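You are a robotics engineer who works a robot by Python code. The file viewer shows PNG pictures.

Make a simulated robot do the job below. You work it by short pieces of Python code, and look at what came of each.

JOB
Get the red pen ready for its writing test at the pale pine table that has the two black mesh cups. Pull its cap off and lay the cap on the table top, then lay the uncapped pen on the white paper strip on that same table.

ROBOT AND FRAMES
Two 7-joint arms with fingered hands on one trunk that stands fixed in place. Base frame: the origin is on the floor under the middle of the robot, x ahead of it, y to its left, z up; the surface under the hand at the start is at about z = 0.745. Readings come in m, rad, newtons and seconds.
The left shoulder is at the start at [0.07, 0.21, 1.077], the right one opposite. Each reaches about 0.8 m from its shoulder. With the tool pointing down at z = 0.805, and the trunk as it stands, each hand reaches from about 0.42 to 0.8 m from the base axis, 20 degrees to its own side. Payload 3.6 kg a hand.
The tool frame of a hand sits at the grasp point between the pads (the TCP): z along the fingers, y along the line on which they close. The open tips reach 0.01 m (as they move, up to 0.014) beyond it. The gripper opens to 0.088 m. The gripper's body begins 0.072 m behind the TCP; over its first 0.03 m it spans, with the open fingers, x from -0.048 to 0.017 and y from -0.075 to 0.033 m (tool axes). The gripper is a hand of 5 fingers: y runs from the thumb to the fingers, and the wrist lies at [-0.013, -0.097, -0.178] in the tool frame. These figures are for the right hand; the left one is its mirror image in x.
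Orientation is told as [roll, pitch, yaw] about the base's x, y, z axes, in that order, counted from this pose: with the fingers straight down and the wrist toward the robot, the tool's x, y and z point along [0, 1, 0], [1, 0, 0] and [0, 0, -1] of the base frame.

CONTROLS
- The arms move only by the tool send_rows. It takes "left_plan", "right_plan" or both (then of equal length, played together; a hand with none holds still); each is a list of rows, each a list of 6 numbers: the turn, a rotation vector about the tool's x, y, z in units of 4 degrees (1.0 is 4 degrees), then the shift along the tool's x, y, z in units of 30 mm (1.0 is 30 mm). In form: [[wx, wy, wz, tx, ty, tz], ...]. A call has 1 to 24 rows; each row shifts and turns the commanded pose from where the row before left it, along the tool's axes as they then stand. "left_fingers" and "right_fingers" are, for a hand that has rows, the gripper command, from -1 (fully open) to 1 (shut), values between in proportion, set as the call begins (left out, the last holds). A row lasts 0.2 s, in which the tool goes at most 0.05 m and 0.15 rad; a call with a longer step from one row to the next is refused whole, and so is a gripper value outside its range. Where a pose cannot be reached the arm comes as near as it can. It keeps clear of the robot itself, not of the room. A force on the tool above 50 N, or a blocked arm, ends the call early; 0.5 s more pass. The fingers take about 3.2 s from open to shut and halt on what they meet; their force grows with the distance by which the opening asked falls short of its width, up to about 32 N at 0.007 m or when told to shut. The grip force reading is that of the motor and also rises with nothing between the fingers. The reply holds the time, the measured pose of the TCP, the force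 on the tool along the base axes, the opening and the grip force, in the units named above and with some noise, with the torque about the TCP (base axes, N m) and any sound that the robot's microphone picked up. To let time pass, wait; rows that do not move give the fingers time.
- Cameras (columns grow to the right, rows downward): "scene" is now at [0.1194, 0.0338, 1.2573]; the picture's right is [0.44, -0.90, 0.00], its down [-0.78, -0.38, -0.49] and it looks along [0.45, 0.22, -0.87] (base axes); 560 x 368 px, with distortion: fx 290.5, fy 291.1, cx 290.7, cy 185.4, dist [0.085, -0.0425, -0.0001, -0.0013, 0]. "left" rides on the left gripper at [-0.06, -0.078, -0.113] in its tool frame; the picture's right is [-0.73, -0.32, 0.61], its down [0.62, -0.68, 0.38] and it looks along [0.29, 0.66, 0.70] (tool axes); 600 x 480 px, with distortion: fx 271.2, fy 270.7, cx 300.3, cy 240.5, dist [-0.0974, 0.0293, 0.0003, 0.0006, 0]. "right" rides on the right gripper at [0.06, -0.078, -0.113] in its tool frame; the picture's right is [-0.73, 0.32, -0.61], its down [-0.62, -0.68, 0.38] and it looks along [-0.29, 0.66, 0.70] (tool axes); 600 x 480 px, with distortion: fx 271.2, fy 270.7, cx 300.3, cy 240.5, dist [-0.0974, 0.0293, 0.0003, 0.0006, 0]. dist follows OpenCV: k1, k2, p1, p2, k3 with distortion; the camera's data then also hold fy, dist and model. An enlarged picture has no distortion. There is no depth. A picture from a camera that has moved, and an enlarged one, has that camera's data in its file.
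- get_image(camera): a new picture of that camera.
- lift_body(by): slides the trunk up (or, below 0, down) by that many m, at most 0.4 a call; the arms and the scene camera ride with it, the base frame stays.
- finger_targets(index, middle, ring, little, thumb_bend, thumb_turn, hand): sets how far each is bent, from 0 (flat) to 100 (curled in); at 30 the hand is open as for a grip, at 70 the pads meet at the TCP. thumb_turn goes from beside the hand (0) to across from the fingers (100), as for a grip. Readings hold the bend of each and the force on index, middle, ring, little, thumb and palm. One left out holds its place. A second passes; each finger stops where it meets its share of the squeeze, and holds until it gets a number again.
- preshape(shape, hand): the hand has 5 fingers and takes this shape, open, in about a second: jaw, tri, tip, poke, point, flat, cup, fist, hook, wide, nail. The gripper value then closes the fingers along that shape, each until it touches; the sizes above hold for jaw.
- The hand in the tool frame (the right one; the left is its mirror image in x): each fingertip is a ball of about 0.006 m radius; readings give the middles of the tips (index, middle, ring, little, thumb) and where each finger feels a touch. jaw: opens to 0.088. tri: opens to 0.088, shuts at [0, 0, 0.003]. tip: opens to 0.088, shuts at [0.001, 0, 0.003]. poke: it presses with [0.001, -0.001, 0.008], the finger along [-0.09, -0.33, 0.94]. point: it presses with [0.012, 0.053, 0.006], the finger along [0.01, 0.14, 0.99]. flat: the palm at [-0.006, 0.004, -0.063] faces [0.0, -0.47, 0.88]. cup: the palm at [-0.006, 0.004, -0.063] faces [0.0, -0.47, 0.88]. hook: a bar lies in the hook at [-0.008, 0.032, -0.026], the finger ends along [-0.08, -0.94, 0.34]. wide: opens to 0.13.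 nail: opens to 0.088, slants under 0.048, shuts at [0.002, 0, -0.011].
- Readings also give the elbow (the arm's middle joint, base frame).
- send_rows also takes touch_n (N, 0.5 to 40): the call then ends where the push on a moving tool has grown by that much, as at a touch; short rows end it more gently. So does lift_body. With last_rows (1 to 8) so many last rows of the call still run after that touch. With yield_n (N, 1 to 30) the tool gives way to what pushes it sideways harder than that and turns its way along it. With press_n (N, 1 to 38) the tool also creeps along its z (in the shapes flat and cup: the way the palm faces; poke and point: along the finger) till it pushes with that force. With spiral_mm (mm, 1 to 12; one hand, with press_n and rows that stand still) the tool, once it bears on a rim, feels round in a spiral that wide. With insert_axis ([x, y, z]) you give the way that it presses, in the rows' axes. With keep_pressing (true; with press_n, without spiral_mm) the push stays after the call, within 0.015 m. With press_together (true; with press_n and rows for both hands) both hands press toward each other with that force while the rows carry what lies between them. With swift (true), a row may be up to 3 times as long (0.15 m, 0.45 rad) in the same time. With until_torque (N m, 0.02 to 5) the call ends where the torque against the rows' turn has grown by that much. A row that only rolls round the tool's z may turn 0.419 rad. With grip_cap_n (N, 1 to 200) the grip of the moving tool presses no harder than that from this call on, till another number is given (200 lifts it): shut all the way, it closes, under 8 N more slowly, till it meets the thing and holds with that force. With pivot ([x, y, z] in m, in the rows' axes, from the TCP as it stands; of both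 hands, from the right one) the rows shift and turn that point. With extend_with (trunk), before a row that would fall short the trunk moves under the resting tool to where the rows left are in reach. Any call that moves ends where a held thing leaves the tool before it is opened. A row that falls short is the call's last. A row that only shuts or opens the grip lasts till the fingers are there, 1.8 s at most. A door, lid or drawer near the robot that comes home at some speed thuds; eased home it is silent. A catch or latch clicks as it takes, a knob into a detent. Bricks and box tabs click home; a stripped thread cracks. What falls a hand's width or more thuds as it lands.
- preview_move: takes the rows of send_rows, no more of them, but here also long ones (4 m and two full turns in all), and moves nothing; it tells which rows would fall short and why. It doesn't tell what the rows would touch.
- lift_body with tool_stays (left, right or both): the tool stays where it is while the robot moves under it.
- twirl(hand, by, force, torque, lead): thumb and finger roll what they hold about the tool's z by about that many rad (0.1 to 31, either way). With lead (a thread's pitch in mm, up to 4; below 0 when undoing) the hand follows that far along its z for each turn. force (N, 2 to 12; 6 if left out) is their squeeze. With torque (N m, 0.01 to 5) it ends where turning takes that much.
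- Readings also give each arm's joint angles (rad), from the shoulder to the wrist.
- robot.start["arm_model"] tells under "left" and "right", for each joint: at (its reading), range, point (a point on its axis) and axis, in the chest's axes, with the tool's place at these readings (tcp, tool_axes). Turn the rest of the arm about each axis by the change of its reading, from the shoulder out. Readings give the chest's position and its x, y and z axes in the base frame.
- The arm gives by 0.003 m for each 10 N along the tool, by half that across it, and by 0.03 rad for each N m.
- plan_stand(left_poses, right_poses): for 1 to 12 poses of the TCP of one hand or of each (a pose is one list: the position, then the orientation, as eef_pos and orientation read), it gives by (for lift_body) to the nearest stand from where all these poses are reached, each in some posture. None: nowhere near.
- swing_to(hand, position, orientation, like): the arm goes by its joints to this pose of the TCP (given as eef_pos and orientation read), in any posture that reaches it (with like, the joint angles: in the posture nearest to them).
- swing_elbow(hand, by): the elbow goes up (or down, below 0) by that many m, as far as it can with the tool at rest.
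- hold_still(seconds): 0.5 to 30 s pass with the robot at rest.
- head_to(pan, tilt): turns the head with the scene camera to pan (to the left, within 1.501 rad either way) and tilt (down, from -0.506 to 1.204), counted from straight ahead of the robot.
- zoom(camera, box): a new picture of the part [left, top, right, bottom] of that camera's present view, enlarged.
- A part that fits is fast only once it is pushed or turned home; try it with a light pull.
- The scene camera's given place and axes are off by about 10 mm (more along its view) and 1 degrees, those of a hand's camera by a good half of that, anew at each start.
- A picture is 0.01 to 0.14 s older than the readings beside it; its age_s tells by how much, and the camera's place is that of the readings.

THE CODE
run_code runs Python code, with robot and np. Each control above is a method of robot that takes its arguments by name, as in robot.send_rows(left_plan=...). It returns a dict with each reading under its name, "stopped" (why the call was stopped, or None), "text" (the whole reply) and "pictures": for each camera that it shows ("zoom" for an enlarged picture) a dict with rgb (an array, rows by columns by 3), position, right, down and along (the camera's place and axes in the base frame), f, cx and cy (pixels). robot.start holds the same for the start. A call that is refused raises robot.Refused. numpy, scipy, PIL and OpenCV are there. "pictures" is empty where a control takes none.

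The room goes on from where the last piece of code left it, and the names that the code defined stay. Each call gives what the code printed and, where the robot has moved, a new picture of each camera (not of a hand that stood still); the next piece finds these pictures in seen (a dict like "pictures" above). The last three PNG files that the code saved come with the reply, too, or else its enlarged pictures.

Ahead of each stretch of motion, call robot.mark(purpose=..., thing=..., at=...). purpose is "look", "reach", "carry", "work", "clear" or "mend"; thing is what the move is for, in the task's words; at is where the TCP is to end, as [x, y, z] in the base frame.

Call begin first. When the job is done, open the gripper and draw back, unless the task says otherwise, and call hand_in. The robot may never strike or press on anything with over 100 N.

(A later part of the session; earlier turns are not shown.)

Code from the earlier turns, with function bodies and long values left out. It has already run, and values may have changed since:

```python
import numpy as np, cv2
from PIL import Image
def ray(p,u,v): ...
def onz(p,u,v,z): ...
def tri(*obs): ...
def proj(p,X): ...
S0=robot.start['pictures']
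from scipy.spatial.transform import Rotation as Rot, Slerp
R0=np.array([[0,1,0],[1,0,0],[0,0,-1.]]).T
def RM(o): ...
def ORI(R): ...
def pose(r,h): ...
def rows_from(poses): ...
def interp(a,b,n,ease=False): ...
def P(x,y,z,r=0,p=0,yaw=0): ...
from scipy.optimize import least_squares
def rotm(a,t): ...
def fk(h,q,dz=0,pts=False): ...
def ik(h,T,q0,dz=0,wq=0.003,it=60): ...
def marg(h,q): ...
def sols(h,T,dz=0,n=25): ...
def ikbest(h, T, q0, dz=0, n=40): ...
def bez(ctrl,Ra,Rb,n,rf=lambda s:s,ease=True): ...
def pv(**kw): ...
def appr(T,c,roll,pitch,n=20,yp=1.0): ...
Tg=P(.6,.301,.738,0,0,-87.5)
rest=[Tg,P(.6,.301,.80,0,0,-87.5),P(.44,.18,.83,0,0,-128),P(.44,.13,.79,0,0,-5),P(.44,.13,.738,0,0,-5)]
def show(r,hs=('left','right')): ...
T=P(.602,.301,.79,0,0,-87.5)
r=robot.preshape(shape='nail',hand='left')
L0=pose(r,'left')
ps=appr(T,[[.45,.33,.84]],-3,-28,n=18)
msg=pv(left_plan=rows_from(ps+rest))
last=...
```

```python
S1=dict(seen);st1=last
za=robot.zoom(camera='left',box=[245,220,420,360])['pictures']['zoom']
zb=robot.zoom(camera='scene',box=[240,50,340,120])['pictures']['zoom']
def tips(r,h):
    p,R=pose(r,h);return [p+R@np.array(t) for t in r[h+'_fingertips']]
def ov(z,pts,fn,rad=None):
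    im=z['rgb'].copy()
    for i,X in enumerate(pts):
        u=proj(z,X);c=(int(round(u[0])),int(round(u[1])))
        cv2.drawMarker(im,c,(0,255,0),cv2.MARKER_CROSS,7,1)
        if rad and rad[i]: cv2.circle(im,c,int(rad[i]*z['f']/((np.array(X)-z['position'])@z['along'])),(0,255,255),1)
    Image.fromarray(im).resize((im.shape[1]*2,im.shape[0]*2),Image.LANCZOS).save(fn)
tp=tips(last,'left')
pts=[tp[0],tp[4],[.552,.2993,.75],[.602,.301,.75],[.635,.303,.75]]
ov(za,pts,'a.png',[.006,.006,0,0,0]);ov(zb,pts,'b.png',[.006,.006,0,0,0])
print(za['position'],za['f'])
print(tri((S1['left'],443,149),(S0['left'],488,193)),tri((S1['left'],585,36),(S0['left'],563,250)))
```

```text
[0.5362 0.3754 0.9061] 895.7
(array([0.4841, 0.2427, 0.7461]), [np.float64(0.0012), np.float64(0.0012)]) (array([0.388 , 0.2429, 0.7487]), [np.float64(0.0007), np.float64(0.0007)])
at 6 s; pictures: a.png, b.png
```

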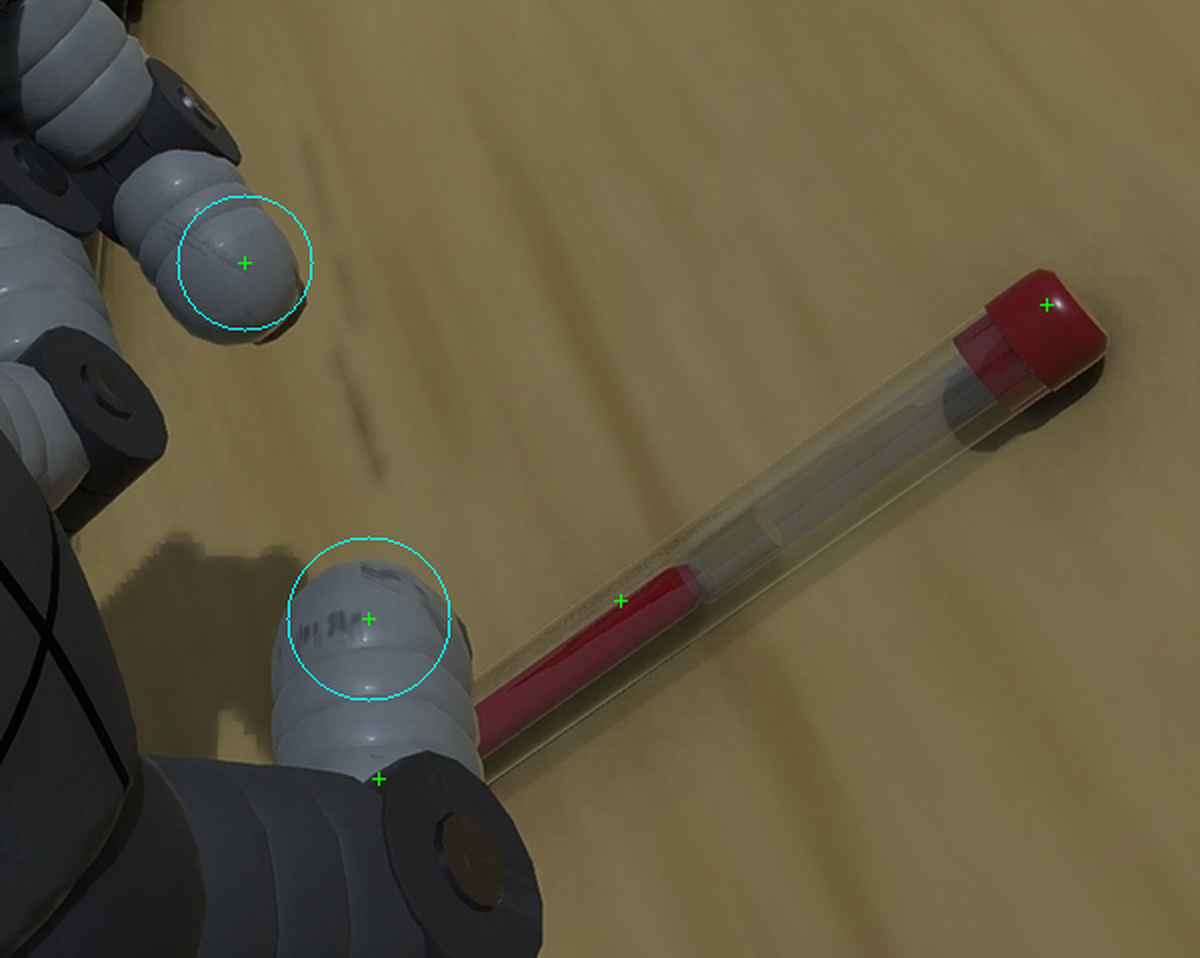

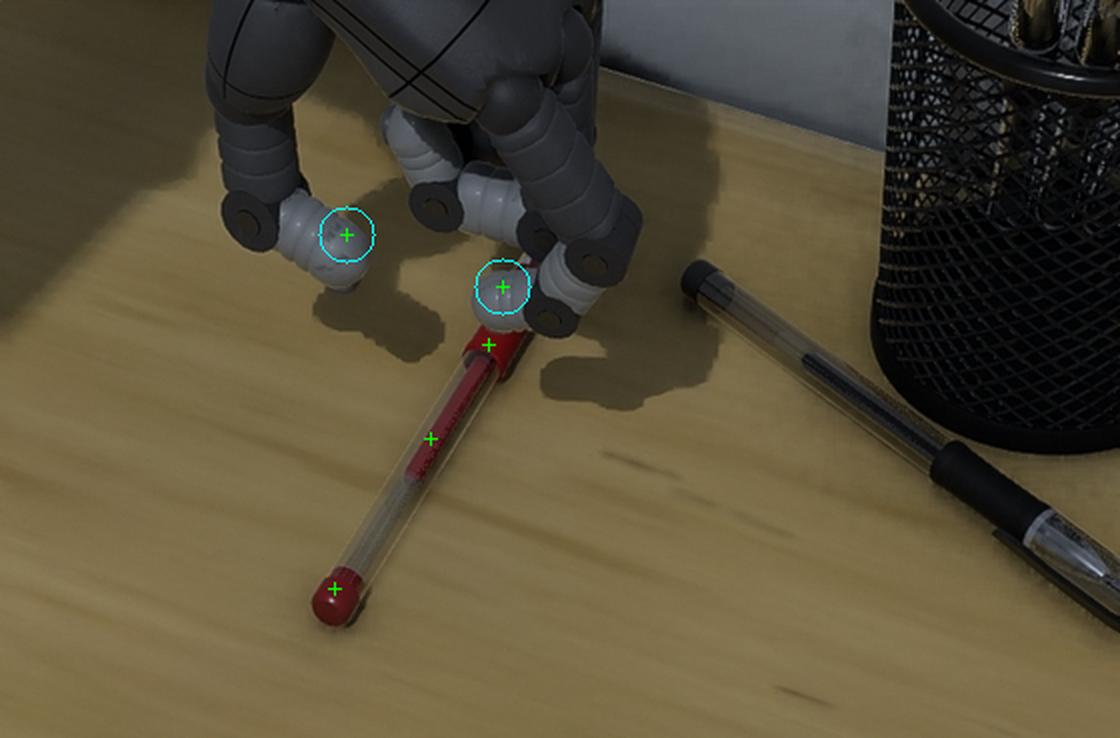

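```python
print(robot.preview_move(left_plan=[[0]*6])['text']);print(np.array(tips(last,'left')).round(4))
T=P(.604,.3015,.749,0,0,-87.5)
last=robot.send_rows(left_plan=rows_from(interp(pose(last,'left'),T,4,True)));show(last,['left'])
if last['stopped'] is None and abs(last['left_eef_pos'][1]-.3015)<.003:
    last=robot.send_rows(left_plan=[[0]*6]*4,press_n=3);show(last,['left']);print(last['text'][:300])
```

```text
every row is in reach
left fingertips at the last pose, as now bent (base frame): [[0.601, 0.281, 0.801], [0.608, 0.303, 0.831], [0.621, 0.306, 0.837], [0.631, 0.308, 0.843], [0.598, 0.317, 0.802]]
[[0.6001 0.281  0.8016]
 [0.6067 0.3029 0.8311]
 [0.6214 0.3059 0.8381]
 [0.6318 0.3079 0.8436]
 [0.5983 0.3169 0.803 ]]
t 7.3 stopped None
  left eef_pos [0.6033, 0.3019, 0.7476]
  left orientation [0.002, 0.0, -1.527]
  left force [0.3, 0.0, 0.0]
  left ft_torque [-0.03, -0.02, 0.03]
  left grip_width 0.0231
  left grasp_force 0.1
  left bend [70.0, 93.0, 95.0, 96.0, 50.0, 100.0]
  left finger forces [0.1, 0.0, 0.0, 0.0, 0.0, 0.0]
  left fingertips [[-0.0016, 0.0185, -0.0099], [0.0059, -0.0031, -0.0393], [0.0207, -0.0055, -0.0463], [0.0312, -0.007, -0.0519], [-0.0017, -0.0174, -0.0111]]
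  left joint angles [1.258, 0.611, -1.429, 0.595, 2.117, -1.367, -1.696]
t 8.5 stopped None
  left eef_pos [0.6042, 0.3003, 0.7422]
  left orientation [0.001, -0.005, -1.532]
  left force [-0.2, -0.3, 0.6]
  left ft_torque [-0.01, 0.0, 0.0]
  left grip_width 0.0231
  left grasp_force 0.0
  left bend [70.0, 93.0, 95.0, 96.0, 50.0, 100.0]
  left finger forces [0.0, 0.0, 0.0, 0.0, 0.0, 0.0]
  left fingertips [[-0.0016, 0.0185, -0.0099], [0.0059, -0.0031, -0.0393], [0.0207, -0.0055, -0.0463], [0.0312, -0.007, -0.0519], [-0.0017, -0.0174, -0.0111]]
  left joint angles [1.251, 0.59, -1.421, 0.552, 2.122, -1.381, -1.726]
t: 8.5
left_eef_pos: [0.6042, 0.3003, 0.7422]
left_orientation: [0.001, -0.005, -1.532]
left_force: [-0.2, -0.3, 0.6]
left_mean force: [-0.04, 0.1, 0.15]
left_ft_torque: [-0.01, 0.0, 0.0]
left_grip_width: 0.0231
left_grasp_force: 0.0
left_shape: nail
left_bend: [70.0, 93.0, 95.0, 96.0, 50.0, 100.0]
at 9 s; pictures: scene, left
```

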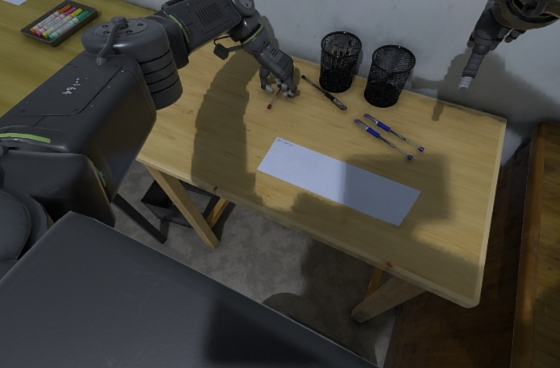

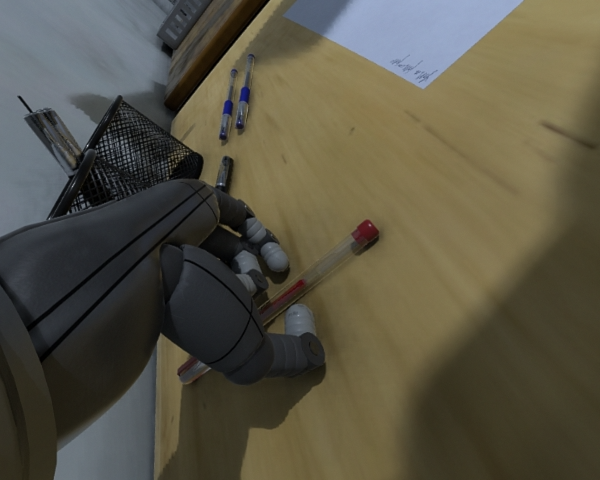

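```python
last=robot.send_rows(left_plan=[[0]*6]*4,press_n=3);show(last,['left']);print(last.get('left_mean force'))
if last['left_force'][2]>1.2 or last['left_mean force'][2]>1.2:
    zt=last['left_eef_pos'][2]
    last=robot.send_rows(left_plan=[[0]*6]*3,press_n=3,left_fingers=1,grip_cap_n=5);show(last,['left']);print(last.get('left_mean force'))
za=robot.zoom(camera='left',box=[220,205,400,365])['pictures']['zoom']
zb=robot.zoom(camera='scene',box=[235,55,325,120])['pictures']['zoom']
```

```text
t 10.0 stopped None
  left eef_pos [0.6042, 0.3, 0.7404]
  left orientation [0.001, -0.005, -1.532]
  left force [-0.2, -0.2, 2.3]
  left ft_torque [-0.05, 0.02, -0.01]
  left grip_width 0.0255
  left grasp_force 0.0
  left bend [70.0, 93.0, 95.0, 96.0, 50.0, 100.0]
  left finger forces [2.3, 0.1, 0.1, 0.1, 0.0, 0.0]
  left fingertips [[-0.0017, 0.0182, -0.0107], [0.0059, -0.0031, -0.0393], [0.0207, -0.0055, -0.0463], [0.0312, -0.007, -0.0519], [-0.002, -0.0195, -0.0119]]
  left joint angles [1.246, 0.581, -1.419, 0.536, 2.122, -1.381, -1.737]
  left_touch [[-0.0041, 0.0152, -0.0049], None, None, None, None]
[-0.16, -0.07, 0.96]
t 12.2 stopped None
  left eef_pos [0.604, 0.3002, 0.74]
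  left orientation [0.001, -0.005, -1.532]
  left force [-0.7, -1.1, 3.1]
  left ft_torque [-0.04, -0.03, 0.03]
  left grip_width 0.0044
  left grasp_force 4.9
  left bend [75.0, 99.0, 100.0, 100.0, 50.0, 100.0]
  left finger forces [8.0, 0.1, 0.1, 0.1, 5.4, 0.1]
  left fingertips [[-0.0035, 0.0049, -0.0114], [0.007, -0.003, -0.0464], [0.0204, -0.0058, -0.0521], [0.0301, -0.0058, -0.0569], [-0.0024, -0.0114, -0.0121]]
  left joint angles [1.246, 0.581, -1.417, 0.532, 2.121, -1.381, -1.737]
  left_touch [[-0.0044, 0.0034, -0.0092], None, None, None, [-0.0024, -0.0076, -0.0116]]
[0.15, -0.11, 2.13]
at 12 s; pictures: scene, left, 061_zoom.png, 062_zoom.png
```

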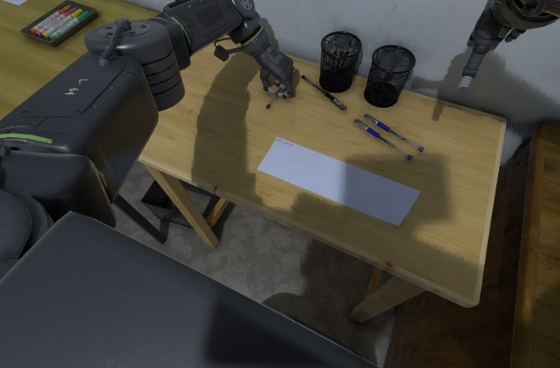

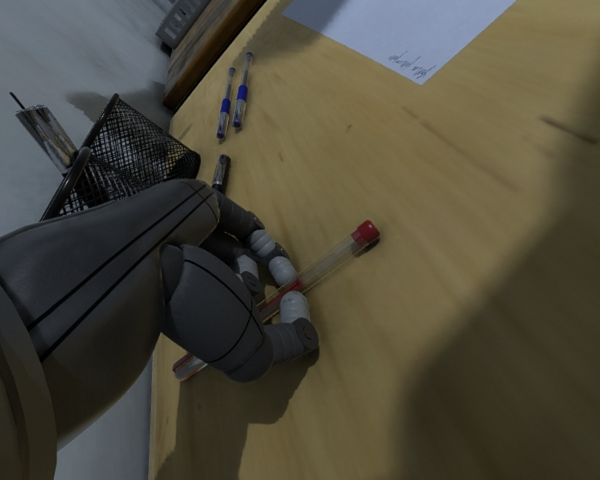

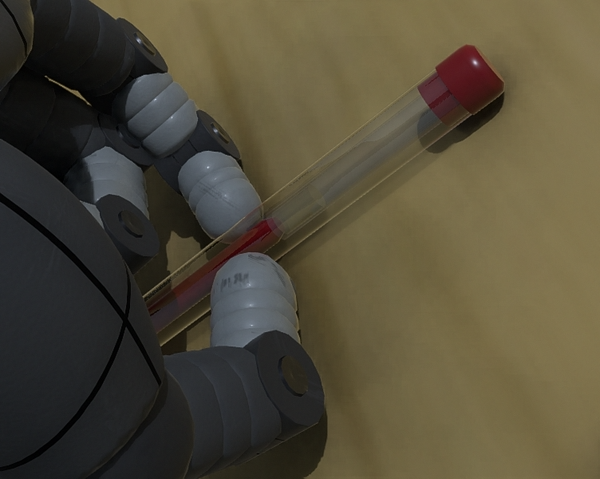

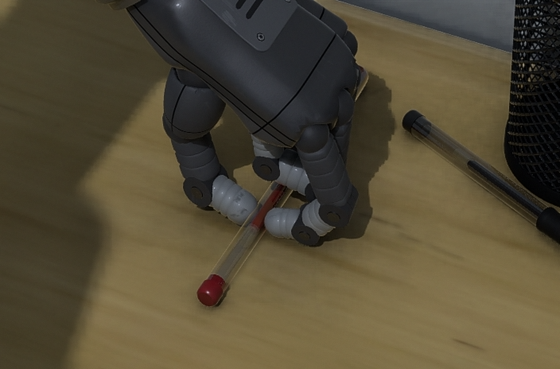

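```python
S2=dict(seen);st2=last;zgrip=za
robot.mark(purpose='carry',thing='red pen',at=[.44,.18,.83])
last=robot.send_rows(left_plan=[[0,0,0,0,0,-.008/.03]]*4);show(last,['left'])
za=robot.zoom(camera='left',box=[160,200,400,400])['pictures']['zoom']
zb=robot.zoom(camera='scene',box=[235,45,335,115])['pictures']['zoom']
```

```text
t 13.6 stopped None
  left eef_pos [0.6019, 0.3005, 0.7725]
  left orientation [0.001, -0.005, -1.532]
  left force [0.2, 0.0, -0.5]
  left ft_torque [0.01, -0.01, 0.0]
  left grip_width 0.0032
  left grasp_force 4.9
  left bend [75.0, 100.0, 100.0, 100.0, 50.0, 100.0]
  left finger forces [4.2, 0.1, 0.0, 0.0, 4.1, 0.0]
  left fingertips [[-0.0029, 0.0064, -0.0099], [0.0073, -0.0028, -0.048], [0.0214, -0.0052, -0.0532], [0.0309, -0.0058, -0.0569], [-0.0024, -0.0114, -0.0121]]
  left joint angles [1.288, 0.649, -1.405, 0.668, 2.098, -1.393, -1.644]
  left_touch [[-0.0029, 0.0018, -0.0101], None, None, None, [-0.0027, -0.0062, -0.0114]]
at 14 s; pictures: scene, left, 065_zoom.png, 066_zoom.png
```

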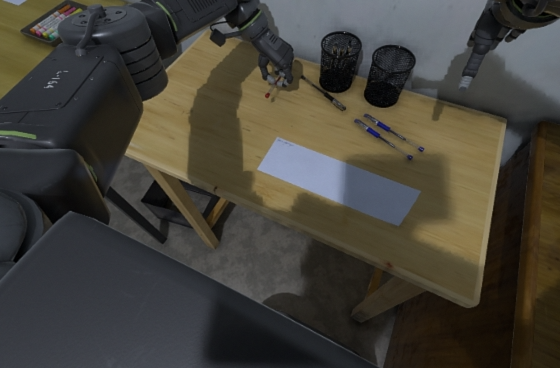

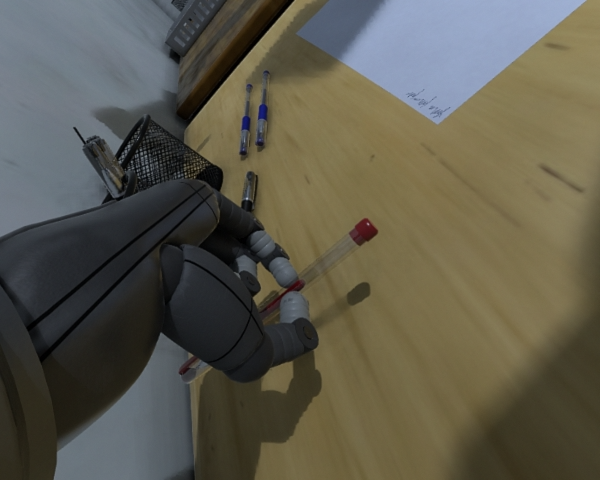

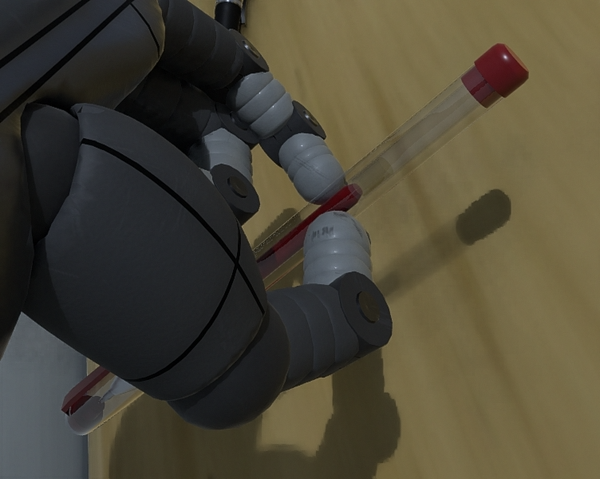

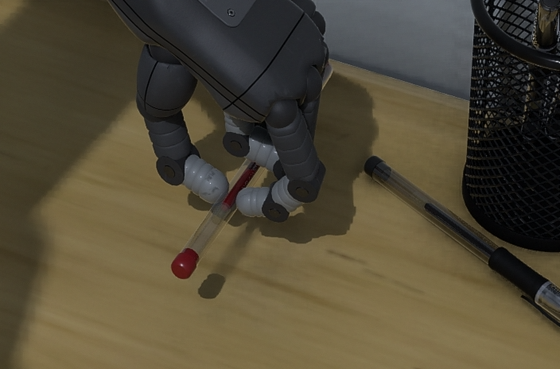

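```python
def dirv(a): return np.array([np.cos(np.radians(a)),np.sin(np.radians(a)),0])
A=-38
TL=P(.44,.18,.815,0,0,-90+A)
capc=TL[0]+0.081*dirv(A)+[0,0,.009]
TRh=P(*(capc+0.025*dirv(A)+[0,0,.035]),0,0,90+A)
def plans(r):
    l=pose(r,'left');rr=pose(r,'right')
    pl=bez([l[0],[.52,.29,.82],TL[0]],l[1],TL[1],11)+[TL]*2
    pr=bez([rr[0],[.55,.07,.92],TRh[0]],rr[1],TRh[1],13)
    return pl,pr
pl,pr=plans(last)
msg=pv(left_plan=rows_from(pl+[TL,TL]),right_plan=rows_from(pr+[P(*capc,0,0,90+A),P(*(capc+.05*dirv(A)),0,0,90+A)]));print(msg)
if 'every row' in msg and 'short' not in msg:
    robot.mark(purpose='reach',thing='cap of the red pen',at=[float(a) for a in capc])
    last=robot.preshape(shape='tri',hand='right')
    pl,pr=plans(last)
    robot.mark(purpose='carry',thing='red pen',at=[.44,.18,.815])
    last=robot.send_rows(left_plan=rows_from(pl),right_plan=rows_from(pr),right_fingers=0.25);show(last)
```

```text
every row is in reach
t 17.7 stopped None
  left eef_pos [0.442, 0.1779, 0.8153]
  left orientation [0.0, 0.005, -2.233]
  left force [-0.6, 0.9, -0.1]
  left ft_torque [-0.04, -0.01, 0.01]
  left grip_width 0.0035
  left grasp_force 5.2
  left bend [75.0, 100.0, 100.0, 100.0, 50.0, 100.0]
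  left finger forces [4.5, 0.1, 0.0, 0.0, 4.3, 0.0]
  left fingertips [[-0.0033, 0.0051, -0.011], [0.0073, -0.0028, -0.048], [0.0208, -0.0043, -0.0543], [0.0311, -0.0045, -0.0572], [-0.0035, -0.0121, -0.0112]]
  left joint angles [1.583, 0.869, -1.84, 1.66, 2.218, -1.283, -1.627]
  left_touch [[-0.0028, 0.0004, -0.0095], None, None, None, [-0.0031, -0.0072, -0.0097]]
  right eef_pos [0.525, 0.1168, 0.8591]
  right orientation [0.001, 0.001, 0.907]
  right force [0.1, 0.3, 0.4]
  right ft_torque [0.0, 0.0, 0.01]
  right grip_width 0.0316
  right grasp_force 0.1
  right bend [55.0, 55.0, 95.0, 97.0, 56.0, 100.0]
  right finger forces [0.0, 0.0, 0.0, 0.1, 0.1, 0.0]
  right fingertips [[0.0076, 0.0226, 0.0036], [-0.0067, 0.0234, 0.0032], [-0.021, -0.0051, -0.0455], [-0.0306, -0.0067, -0.0521], [-0.0001, -0.0224, 0.0037]]
  right joint angles [1.649, 0.194, -1.785, 1.543, -1.84, 0.803, -2.545]
at 18 s; pictures: scene, right, left
```

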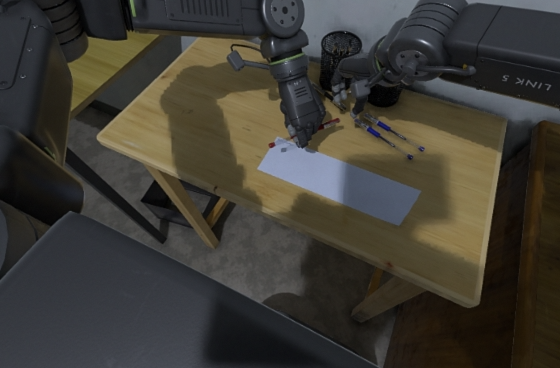

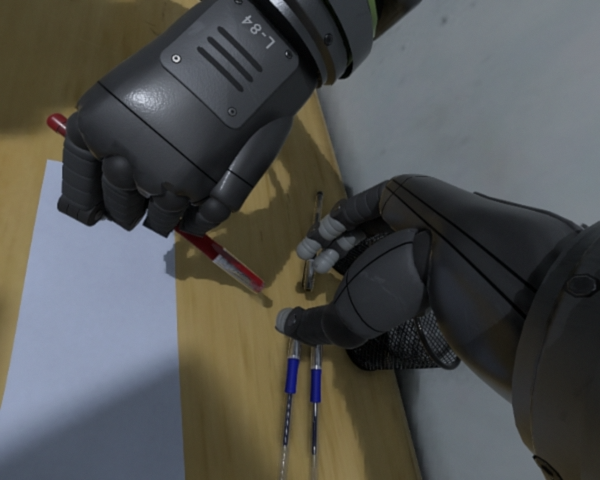

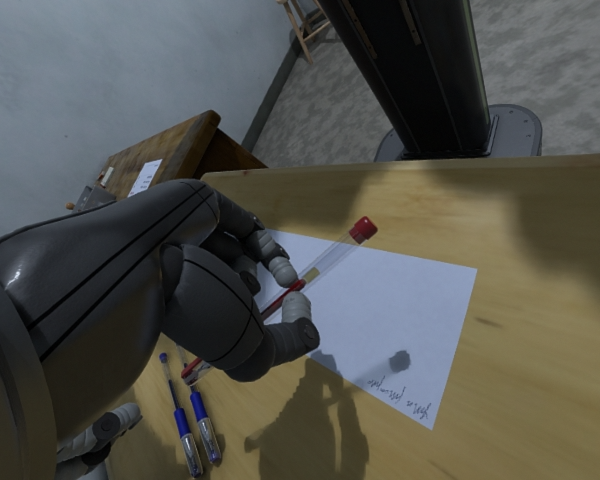

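```python
S3=dict(seen);st3=last
zr=robot.zoom(camera='right',box=[180,215,350,351])['pictures']['zoom']
zl3=robot.zoom(camera='left',box=[90,330,240,450])['pictures']['zoom']
zs3=robot.zoom(camera='scene',box=[260,85,380,165])['pictures']['zoom']
tr=tips(last,'right');tl=tips(last,'left')
pl_,Rl=pose(last,'left')
pen=[pl_+Rl@[x,-.0034,-.0100] for x in (-.056,0.06,.08,.099)]
pts=[tr[0],tr[1],tr[4],tl[0],tl[4]]+pen;rad=[.006]*5+[0]*4
ov(zr,pts,'a.png',rad);ov(zl3,pts,'b.png',rad);ov(zs3,pts,'c.png',rad)
```

```text
at 18 s; pictures: a.png, b.png, c.png
```

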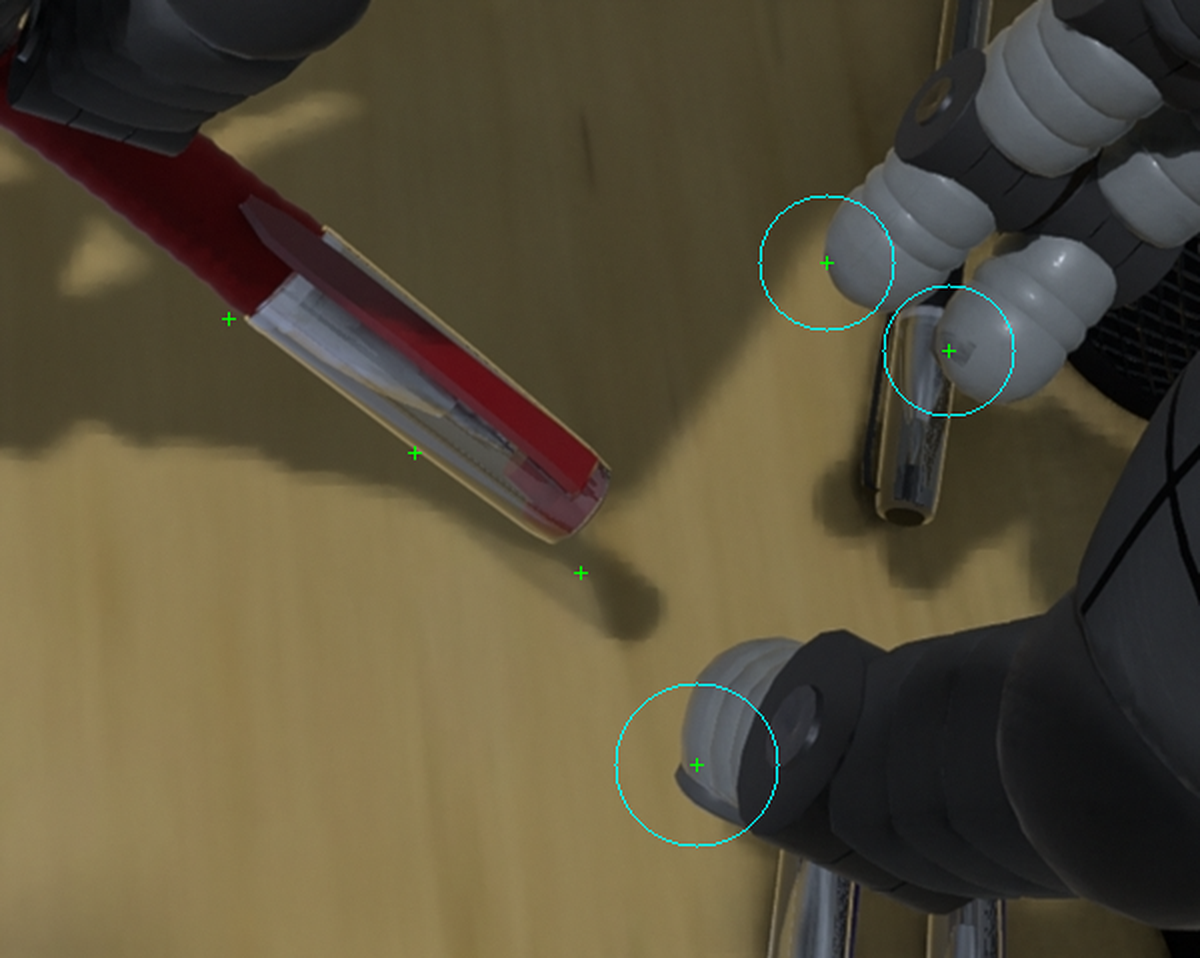

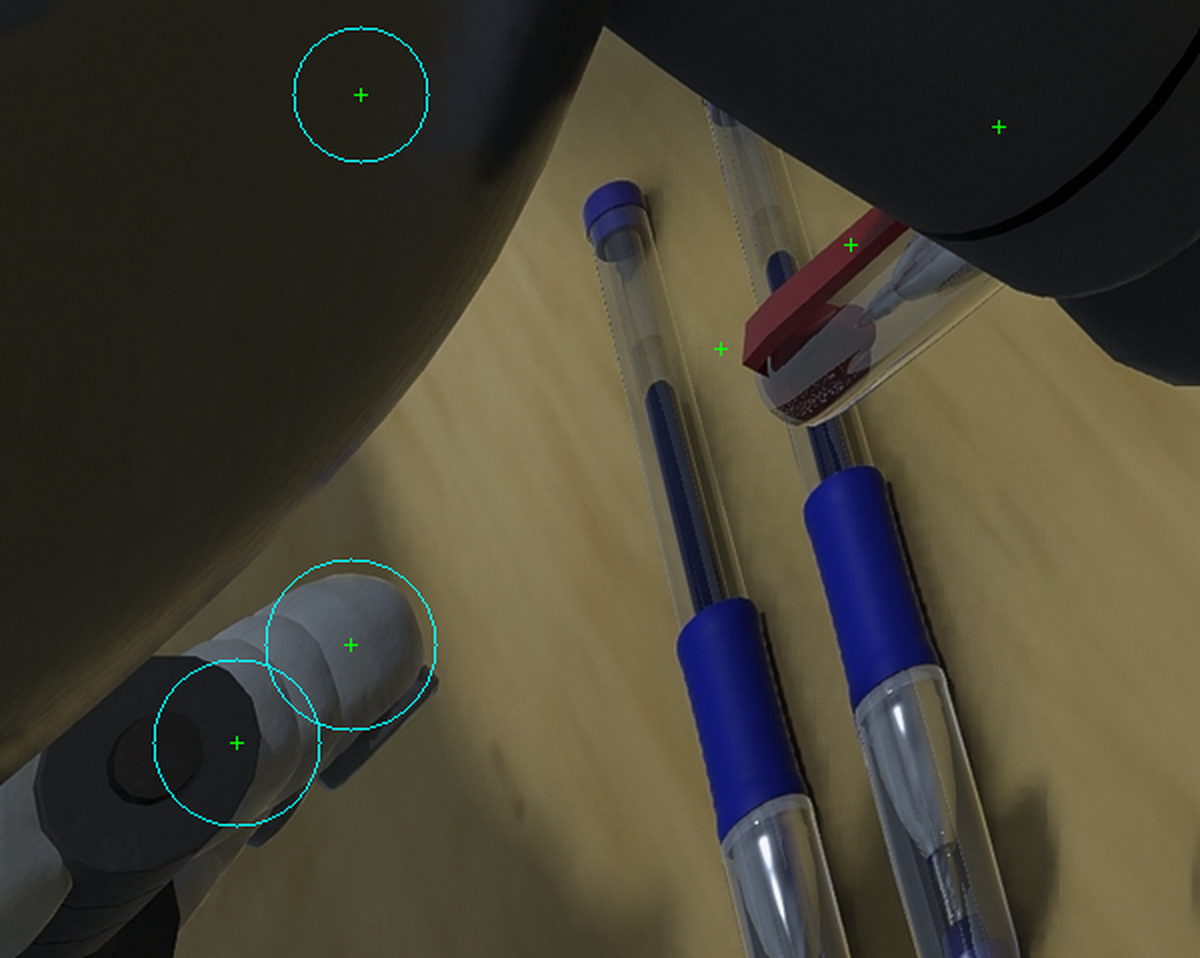

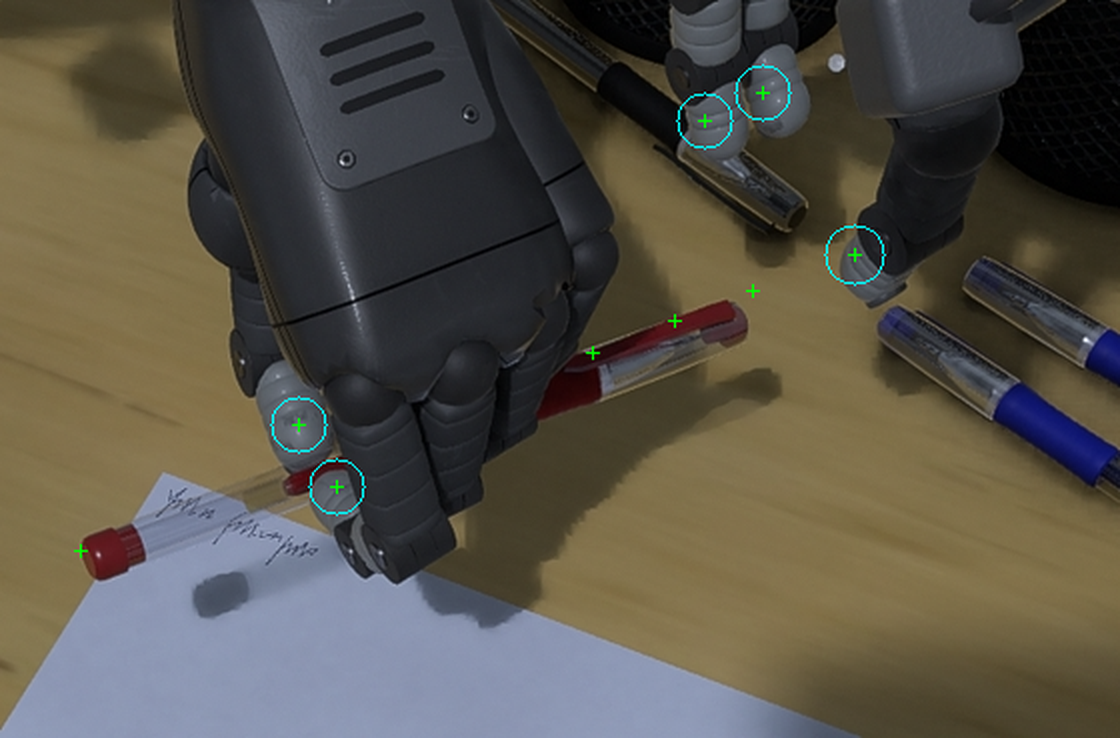

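```python
CAL={'scene':np.zeros(6),'left':np.zeros(6),'right':np.zeros(6)}
def corr(p,c):
    if isinstance(c,str): c=CAL[c]
    B=np.array([p['right'],p['down'],p['along']]).T;B2=B@Rot.from_rotvec(c[3:]).as_matrix()
    q=dict(p);q['position']=p['position']+B@c[:3];q['right'],q['down'],q['along']=B2.T;return q
t1=tips(st1,'left')
h=lambda u,v:np.array([u/2-.25,v/2-.25])
known=[('right',zr,h(887,250),tr[0]),('right',zr,h(1001,341),tr[1]),('right',zr,h(760,738),tr[4]),('left',zl3,h(345,652),tr[0]),
('left',S1['left'],proj(S1['left'],t1[0])+[-1.06,2.7],t1[0]),('left',S1['left'],proj(S1['left'],t1[4])+[-.15,3.2],t1[4]),
('scene',zs3,h(720,137),tr[0]),('scene',zs3,h(783,113),tr[1]),('scene',zs3,h(867,275),tr[4]),('scene',zs3,h(307,445),tl[4]),('scene',zs3,h(339,499),tl[0])]
feats={'clip':[('right',zr,h(591,473)),('left',zl3,h(745,340)),('scene',zs3,h(730,310))],
'capend':[('right',zr,h(582,505)),('left',zl3,h(790,385)),('scene',zs3,h(738,322))],
'mouth':[('right',zr,h(286,274)),('scene',zs3,h(597,376))],
'tail':[('right',S3['right'],np.array([57,123])),('scene',zs3,h(105,556)),('left',S3['left'],np.array([367,227]))],
'p1':[('scene',S0['scene'],np.array([277,137.5])),('left',S0['left'],np.array([488,193])),('left',S1['left'],np.array([443,149])),('scene',zs3,h(163,472)),('right',S3['right'],np.array([47,159.5])),('left',S3['left'],np.array([433,430]))],
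'p4':[('scene',S0['scene'],np.array([258,169])),('left',S0['left'],np.array([563,250])),('left',S1['left'],np.array([585,36])),('left',S3['left'],np.array([477.5,268.5]))],
'p2':[('scene',S0['scene'],np.array([420,190])),('right',S0['right'],np.array([173,414])),('left',S1['left'],np.array([304,45]))]}
names=list(feats)
X0=[tri(*[(p,*u) for c,p,u in feats[n]])[0] for n in names]
def res(x):
    C=dict(zip(['scene','left','right'],x[:18].reshape(3,6)));X=x[18:].reshape(-1,3);out=[]
    def e(c,p,u,Y):
        o,d=ray(corr(p,C[c]),*u);v=Y-o;return (v-d*(v@d))/(0.0006+0.0012*np.linalg.norm(v))
    for c,p,u,Y in known: out+=list(e(c,p,u,Y))
    for n,Y in zip(names,X):
        for c,p,u in feats[n]: out+=list(e(c,p,u,Y))
        if n[0]=='p': out.append((Y[2]-.7455)/.001)
    for c in C:
        s=1 if c=='scene' else .6
        out+=list(C[c][:3]/(.008*s))+list(C[c][3:]/(.014*s))
    return np.array(out)
so=least_squares(res,np.r_[np.zeros(18),np.ravel(X0)],x_scale=.01)
CAL=dict(zip(['scene','left','right'],so.x[:18].reshape(3,6)));print(CAL,so.cost,np.abs(so.fun).max())
F=dict(zip(names,so.x[18:].reshape(-1,3)))
for n in F: print(n,F[n],Rl.T@(F[n]-pl_))
ax=F['capend']-F['tail'];ax/=np.linalg.norm(ax);print(ax,np.degrees(np.arctan2(ax[1],ax[0])),np.degrees(np.arcsin(ax[2])))
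print(onz(corr(S0['scene'],'scene'),400,225,.7455))
```

```text
{'scene': array([ 0.0109, -0.0214, -0.007 , -0.0297, -0.0211, -0.0105]), 'left': array([ 0.0006,  0.0007,  0.0023, -0.0057, -0.0017, -0.0031]), 'right': array([-0.0277, -0.0131,  0.0169, -0.1118,  0.1802,  0.0732])} 1921.6212546898587 37.21871489234893
clip [0.5203 0.1268 0.8277] [ 0.0931 -0.0079 -0.0123]
capend [0.5247 0.1252 0.8203] [ 0.0976 -0.0093 -0.0049]
mouth [0.5369 0.1621 0.7702] [ 0.0845 -0.0457  0.0453]
tail [0.4193 0.2154 0.8293] [-0.0409 -0.0157 -0.0139]
p1 [0.4748 0.2472 0.7473] [-0.0168 -0.0745  0.0684]
p4 [0.3902 0.2442 0.7457] [-0.0816 -0.0201  0.0697]
p2 [ 0.4938 -0.0773  0.745 ] [0.1978 0.1698 0.0695]
[ 0.7583 -0.6486 -0.0646] -40.54140547529049 -3.705626187290307
[ 0.4018 -0.0595  0.7455]
at 18 s; pictures: none, as the robot has not moved
```

```python
for c,p,u,Y in known: print(c,u,proj(p,Y))
for n,Y in zip(names,X0):
    print(n,Y)
    for c,p,u in feats[n]: print('   ',c,u,proj(p,Y),onz(p,*u,.7455))
```

```text
right [443.25 124.75] [412.9405 130.7482]
right [500.25 170.25] [473.7292 175.2118]
right [379.75 368.75] [348.4838 382.0681]
left [172.25 325.75] [174.7623 321.6933]
left [278.9253 262.0232] [279.9853 259.3232]
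left [298.8158 315.7223] [298.9658 312.5223]
scene [359.75  68.25] [351.8902  59.5188]
scene [391.25  56.25] [381.1541  46.4479]
scene [433.25 137.25] [426.7067 127.3755]
scene [153.25 222.25] [148.8994 212.3261]
scene [169.25 249.25] [168.3678 242.5607]
clip [0.5193 0.125  0.8265]
    right [295.25 236.25] [274.8935 256.5269] [0.5752 0.1499 0.7455]
    left [372.25 169.75] [373.1659 173.6374] [0.5804 0.0013 0.7455]
    scene [364.75 154.75] [362.4418 143.4057] [0.5879 0.1385 0.7455]
capend [0.5233 0.1238 0.8192]
    right [290.75 252.25] [275.3176 271.5639] [0.5729 0.1452 0.7455]
    left [394.75 192.25] [398.4199 193.3305] [0.579  0.0173 0.7455]
    scene [368.75 160.75] [366.0527 149.9517] [0.5851 0.1353 0.7455]
mouth [0.4999 0.1479 0.8129]
    right [142.75 136.75] [133.0036 160.5001] [0.5319 0.179  0.7455]
    scene [298.25 187.75] [291.2979 178.8934] [0.5539 0.16   0.7455]
tail [0.4062 0.2141 0.8251]
    right [ 57 123] [ 42.6351 126.8617] [0.4003 0.2882 0.7455]
    scene [ 52.25 277.75] [ 49.2567 265.0164] [0.453  0.2426 0.7455]
    left [367 227] [367.0953 232.8608] [0.3737 0.1623 0.7455]
p1 [0.4631 0.2421 0.7623]
    scene [277.  137.5] [273.1528 137.6294] [0.4789 0.2417 0.7455]
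    left [488 193] [501.1268 197.136 ] [0.4853 0.2414 0.7455]
    left [443 149] [462.9619 109.9904] [0.4836 0.2435 0.7455]
    scene [ 81.25 235.75] [ 61.4073 239.9445] [0.4812 0.2418 0.7455]
    right [ 47.  159.5] [142.0402 173.2347] [0.3987 0.2504 0.7455]
    left [433 430] [426.7786 384.7901] [0.4859 0.2485 0.7455]
p4 [0.3883 0.2426 0.7454]
    scene [258 169] [256.8768 168.1209] [0.3874 0.2394 0.7455]
    left [563 250] [562.2752 251.3247] [0.389  0.2412 0.7455]
    left [585  36] [581.0615  41.5161] [0.385  0.2411 0.7455]
    left [477.5 268.5] [470.729  264.4584] [0.39   0.2468 0.7455]
p2 [ 0.4869 -0.0727  0.7461]
    scene [420 190] [419.429 188.349] [ 0.4841 -0.0747  0.7455]
    right [173 414] [171.8038 420.7539] [ 0.4926 -0.0704  0.7455]
    left [304  45] [303.0044  47.7351] [ 0.4827 -0.0794  0.7455]
at 18 s; pictures: none, as the robot has not moved
```

```python
feats['p4'].append(feats['p1'].pop(4))
X0=[tri(*[(p,*u) for c,p,u in feats[n]])[0] for n in names]
so=least_squares(res,np.r_[np.zeros(18),np.ravel(X0)],x_scale=.01)
CAL=dict(zip(['scene','left','right'],so.x[:18].reshape(3,6)));print(CAL,so.cost,np.abs(so.fun).max())
F=dict(zip(names,so.x[18:].reshape(-1,3)))
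for n in F: print(n,F[n],Rl.T@(F[n]-pl_))
ax=F['capend']-F['tail'];ax/=np.linalg.norm(ax);print(ax,np.degrees(np.arctan2(ax[1],ax[0])),np.degrees(np.arcsin(ax[2])))
print(onz(corr(S0['scene'],'scene'),400,225,.7455))
```

```text
{'scene': array([-0.0006, -0.0008,  0.0049,  0.0073, -0.0031,  0.0014]), 'left': array([ 0.0017, -0.0008,  0.0028, -0.0035, -0.0082,  0.0077]), 'right': array([-0.0042,  0.0007, -0.0043, -0.0017, -0.0059, -0.0135])} 15.301011538473647 1.7308919377986756
clip [0.5163 0.1263 0.828 ] [ 0.0903 -0.005  -0.0127]
capend [0.5201 0.1251 0.8209] [ 0.0941 -0.0064 -0.0056]
mouth [0.4894 0.145  0.8262] [ 0.0576 -0.0033 -0.0109]
tail [0.4041 0.2138 0.8264] [-0.052  -0.0051 -0.0111]
p1 [0.4852 0.246  0.7458] [-0.0078 -0.08    0.0699]
p4 [0.3909 0.2447 0.746 ] [-0.0814 -0.0209  0.0694]
p2 [ 0.4858 -0.0685  0.7461] [0.1861 0.1677 0.0683]
[ 0.7938 -0.6071 -0.0376] -37.40843962825134 -2.1532391822739596
[ 0.3979 -0.0537  0.7455]
at 18 s; pictures: none, as the robot has not moved
```

```python
capc=np.array([.5052,.1343,.8232])
Rc=RM([0,0,np.radians(53)])@Rot.from_euler('y',np.radians(2.5)).as_matrix()
print('pull dir',-Rc[:,0])
TR=(capc-Rc@[0,0,.002],Rc)
rw=rows_from(bez([pose(last,'right')[0],TR[0]+0.004*dirv(A)+[0,0,.015],TR[0]],pose(last,'right')[1],Rc,6))
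msg=pv(right_plan=rw);print(msg)
if 'every row' in msg and -Rc[2,0]<0:
    robot.mark(purpose='reach',thing='cap of the red pen',at=[float(a) for a in TR[0]])
    last=robot.send_rows(right_plan=rw,right_fingers=0.4);show(last)
    zr=robot.zoom(camera='right',box=[210,205,380,341])['pictures']['zoom']
    zl3=robot.zoom(camera='left',box=[120,320,270,440])['pictures']['zoom']
    zs3=robot.zoom(camera='scene',box=[260,85,380,165])['pictures']['zoom']
print(TR[0])
```

```text
pull dir [ 0.7979 -0.6012 -0.0436]
every row is in reach
t 20.3 stopped None
  left eef_pos [0.442, 0.178, 0.8152]
  left orientation [0.0, 0.005, -2.233]
  left force [0.2, 0.4, 0.5]
  left ft_torque [0.03, -0.02, -0.01]
  left grip_width 0.0034
  left grasp_force 4.4
  left bend [75.0, 100.0, 100.0, 100.0, 50.0, 100.0]
  left finger forces [4.6, 0.0, 0.0, 0.0, 4.5, 0.0]
  left fingertips [[-0.0041, 0.0057, -0.0103], [0.0073, -0.0028, -0.048], [0.0208, -0.0043, -0.0543], [0.0311, -0.0045, -0.0572], [-0.002, -0.011, -0.0124]]
  left joint angles [1.583, 0.869, -1.84, 1.66, 2.218, -1.283, -1.627]
  left_touch [[-0.0037, 0.0018, -0.0105], None, None, None, [-0.0025, -0.0068, -0.0108]]
  right eef_pos [0.5035, 0.132, 0.8268]
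  right orientation [0.041, 0.004, 0.921]
  right force [-0.3, -0.4, -0.8]
  right ft_torque [-0.04, -0.02, 0.0]
  right grip_width 0.0252
  right grasp_force 0.0
  right bend [58.0, 58.0, 95.0, 96.0, 59.0, 100.0]
  right finger forces [0.0, 0.0, 0.0, 0.0, 0.1, 0.0]
  right fingertips [[0.0067, 0.0192, 0.0032], [-0.0066, 0.0191, 0.0035], [-0.021, -0.0051, -0.0455], [-0.0306, -0.0067, -0.0521], [-0.0001, -0.0203, 0.001]]
  right joint angles [1.585, 0.161, -1.808, 1.548, -1.904, 0.763, -2.48]
[0.5053 0.1342 0.8252]
at 20 s; pictures: scene, right, 077_zoom.png, 078_zoom.png, 079_zoom.png
```

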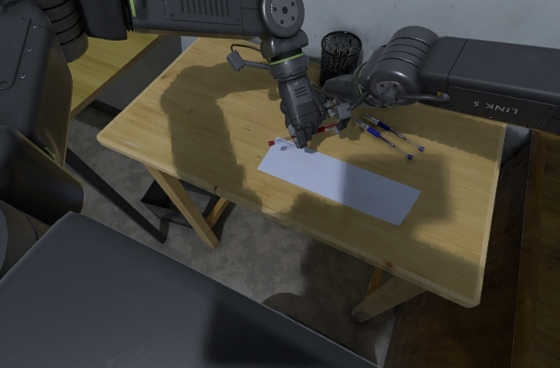

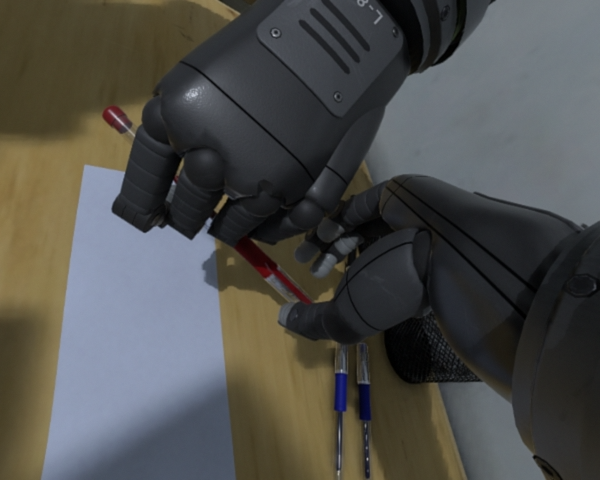

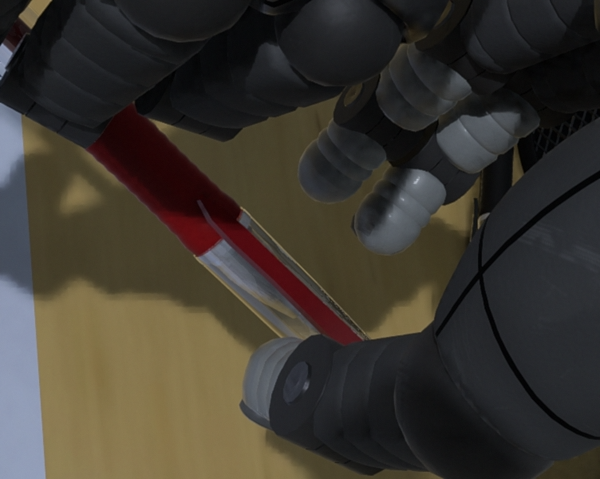

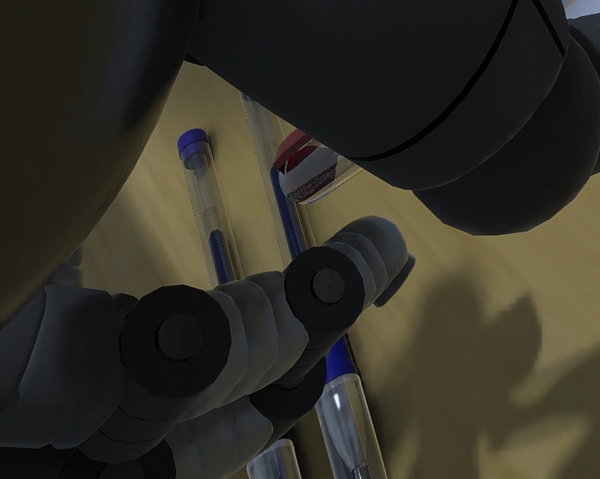

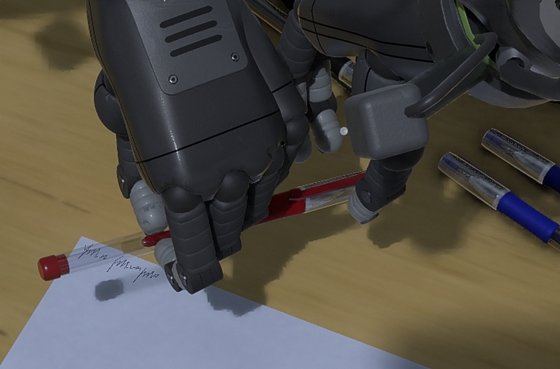

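```python
cr,cl,cs=corr(zr,'right'),corr(zl3,'left'),corr(zs3,'scene')
pr_,Rr=pose(last,'right');pl_,Rl=pose(last,'left')
def linefit(obs,a,b):
    # obs: (cam,u,v) on the pen axis; a,b rough end points
    d0=(b-a)/np.linalg.norm(b-a);e1=np.cross([0,0,1],d0);e1/=np.linalg.norm(e1);e2=np.cross(d0,e1)
    def ends(x): return a+x[0]*e1+x[1]*e2,b+x[2]*e1+x[3]*e2
    def f(x):
        A_,B_=ends(x);D=(B_-A_)/np.linalg.norm(B_-A_);out=[]
        for ob in obs:
            if isinstance(ob,np.ndarray):
                v=ob-A_;out+=list(v-D*(v@D));continue
            o,d=ray(*ob);n=np.cross(d,D);out.append((A_-o)@n/np.linalg.norm(n))
        return out
    s=least_squares(f,np.zeros(4),x_scale=.01);return ends(s.x),s.fun
pin=pl_+Rl@[-.003,-.0025,-.0107]
(a_,b_),e=linefit([(cr,220,233),(cr,325,333),(cr,115,130),(cl,305,180),(cs,46,268),(cs,303,200),(cs,355,187),pin],F['tail'],F['capend']);print(e)
m_=tri((cr,220,233),(cs,303,200));print(m_)
for X in (a_,m_[0],b_): print(X,Rr.T@(X-pr_),Rl.T@(X-pl_))
```

```text
[ 0.0007  0.0007  0.001  -0.0001  0.0004 -0.0005 -0.001  -0.0008 -0.0008
 -0.0008]
(array([0.4832, 0.1406, 0.8277]), [np.float64(0.0009), np.float64(0.0009)])
[0.4049 0.2145 0.8314] [0.1285 0.006  0.0007] [-0.0517 -0.006  -0.0161]
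[0.4832 0.1406 0.8277] [ 0.0214 -0.0054 -0.    ] [ 0.0555  0.0041 -0.0125]
[0.5154 0.1191 0.8174] [-0.0176 -0.003   0.0087] [ 0.0941  0.0013 -0.0022]
at 20 s; pictures: none, as the robot has not moved
```

```python
zl4=robot.zoom(camera='left',box=[160,205,400,397])['pictures']['zoom']
cl4=corr(zl4,'left')
tr=tips(last,'right');tl=tips(last,'left')
D=(b_-a_)/np.linalg.norm(b_-a_)
pts=[tr[0],tr[1],tr[4],tl[0],tl[4],a_,b_-.037*D,b_];rad=[.006]*5+[.005]*3
ov(cl4,pts,'a.png',rad);ov(cr,pts,'b.png',rad);ov(cs,pts,'c.png',rad)
```

```text
at 20 s; pictures: a.png, b.png, c.png
```

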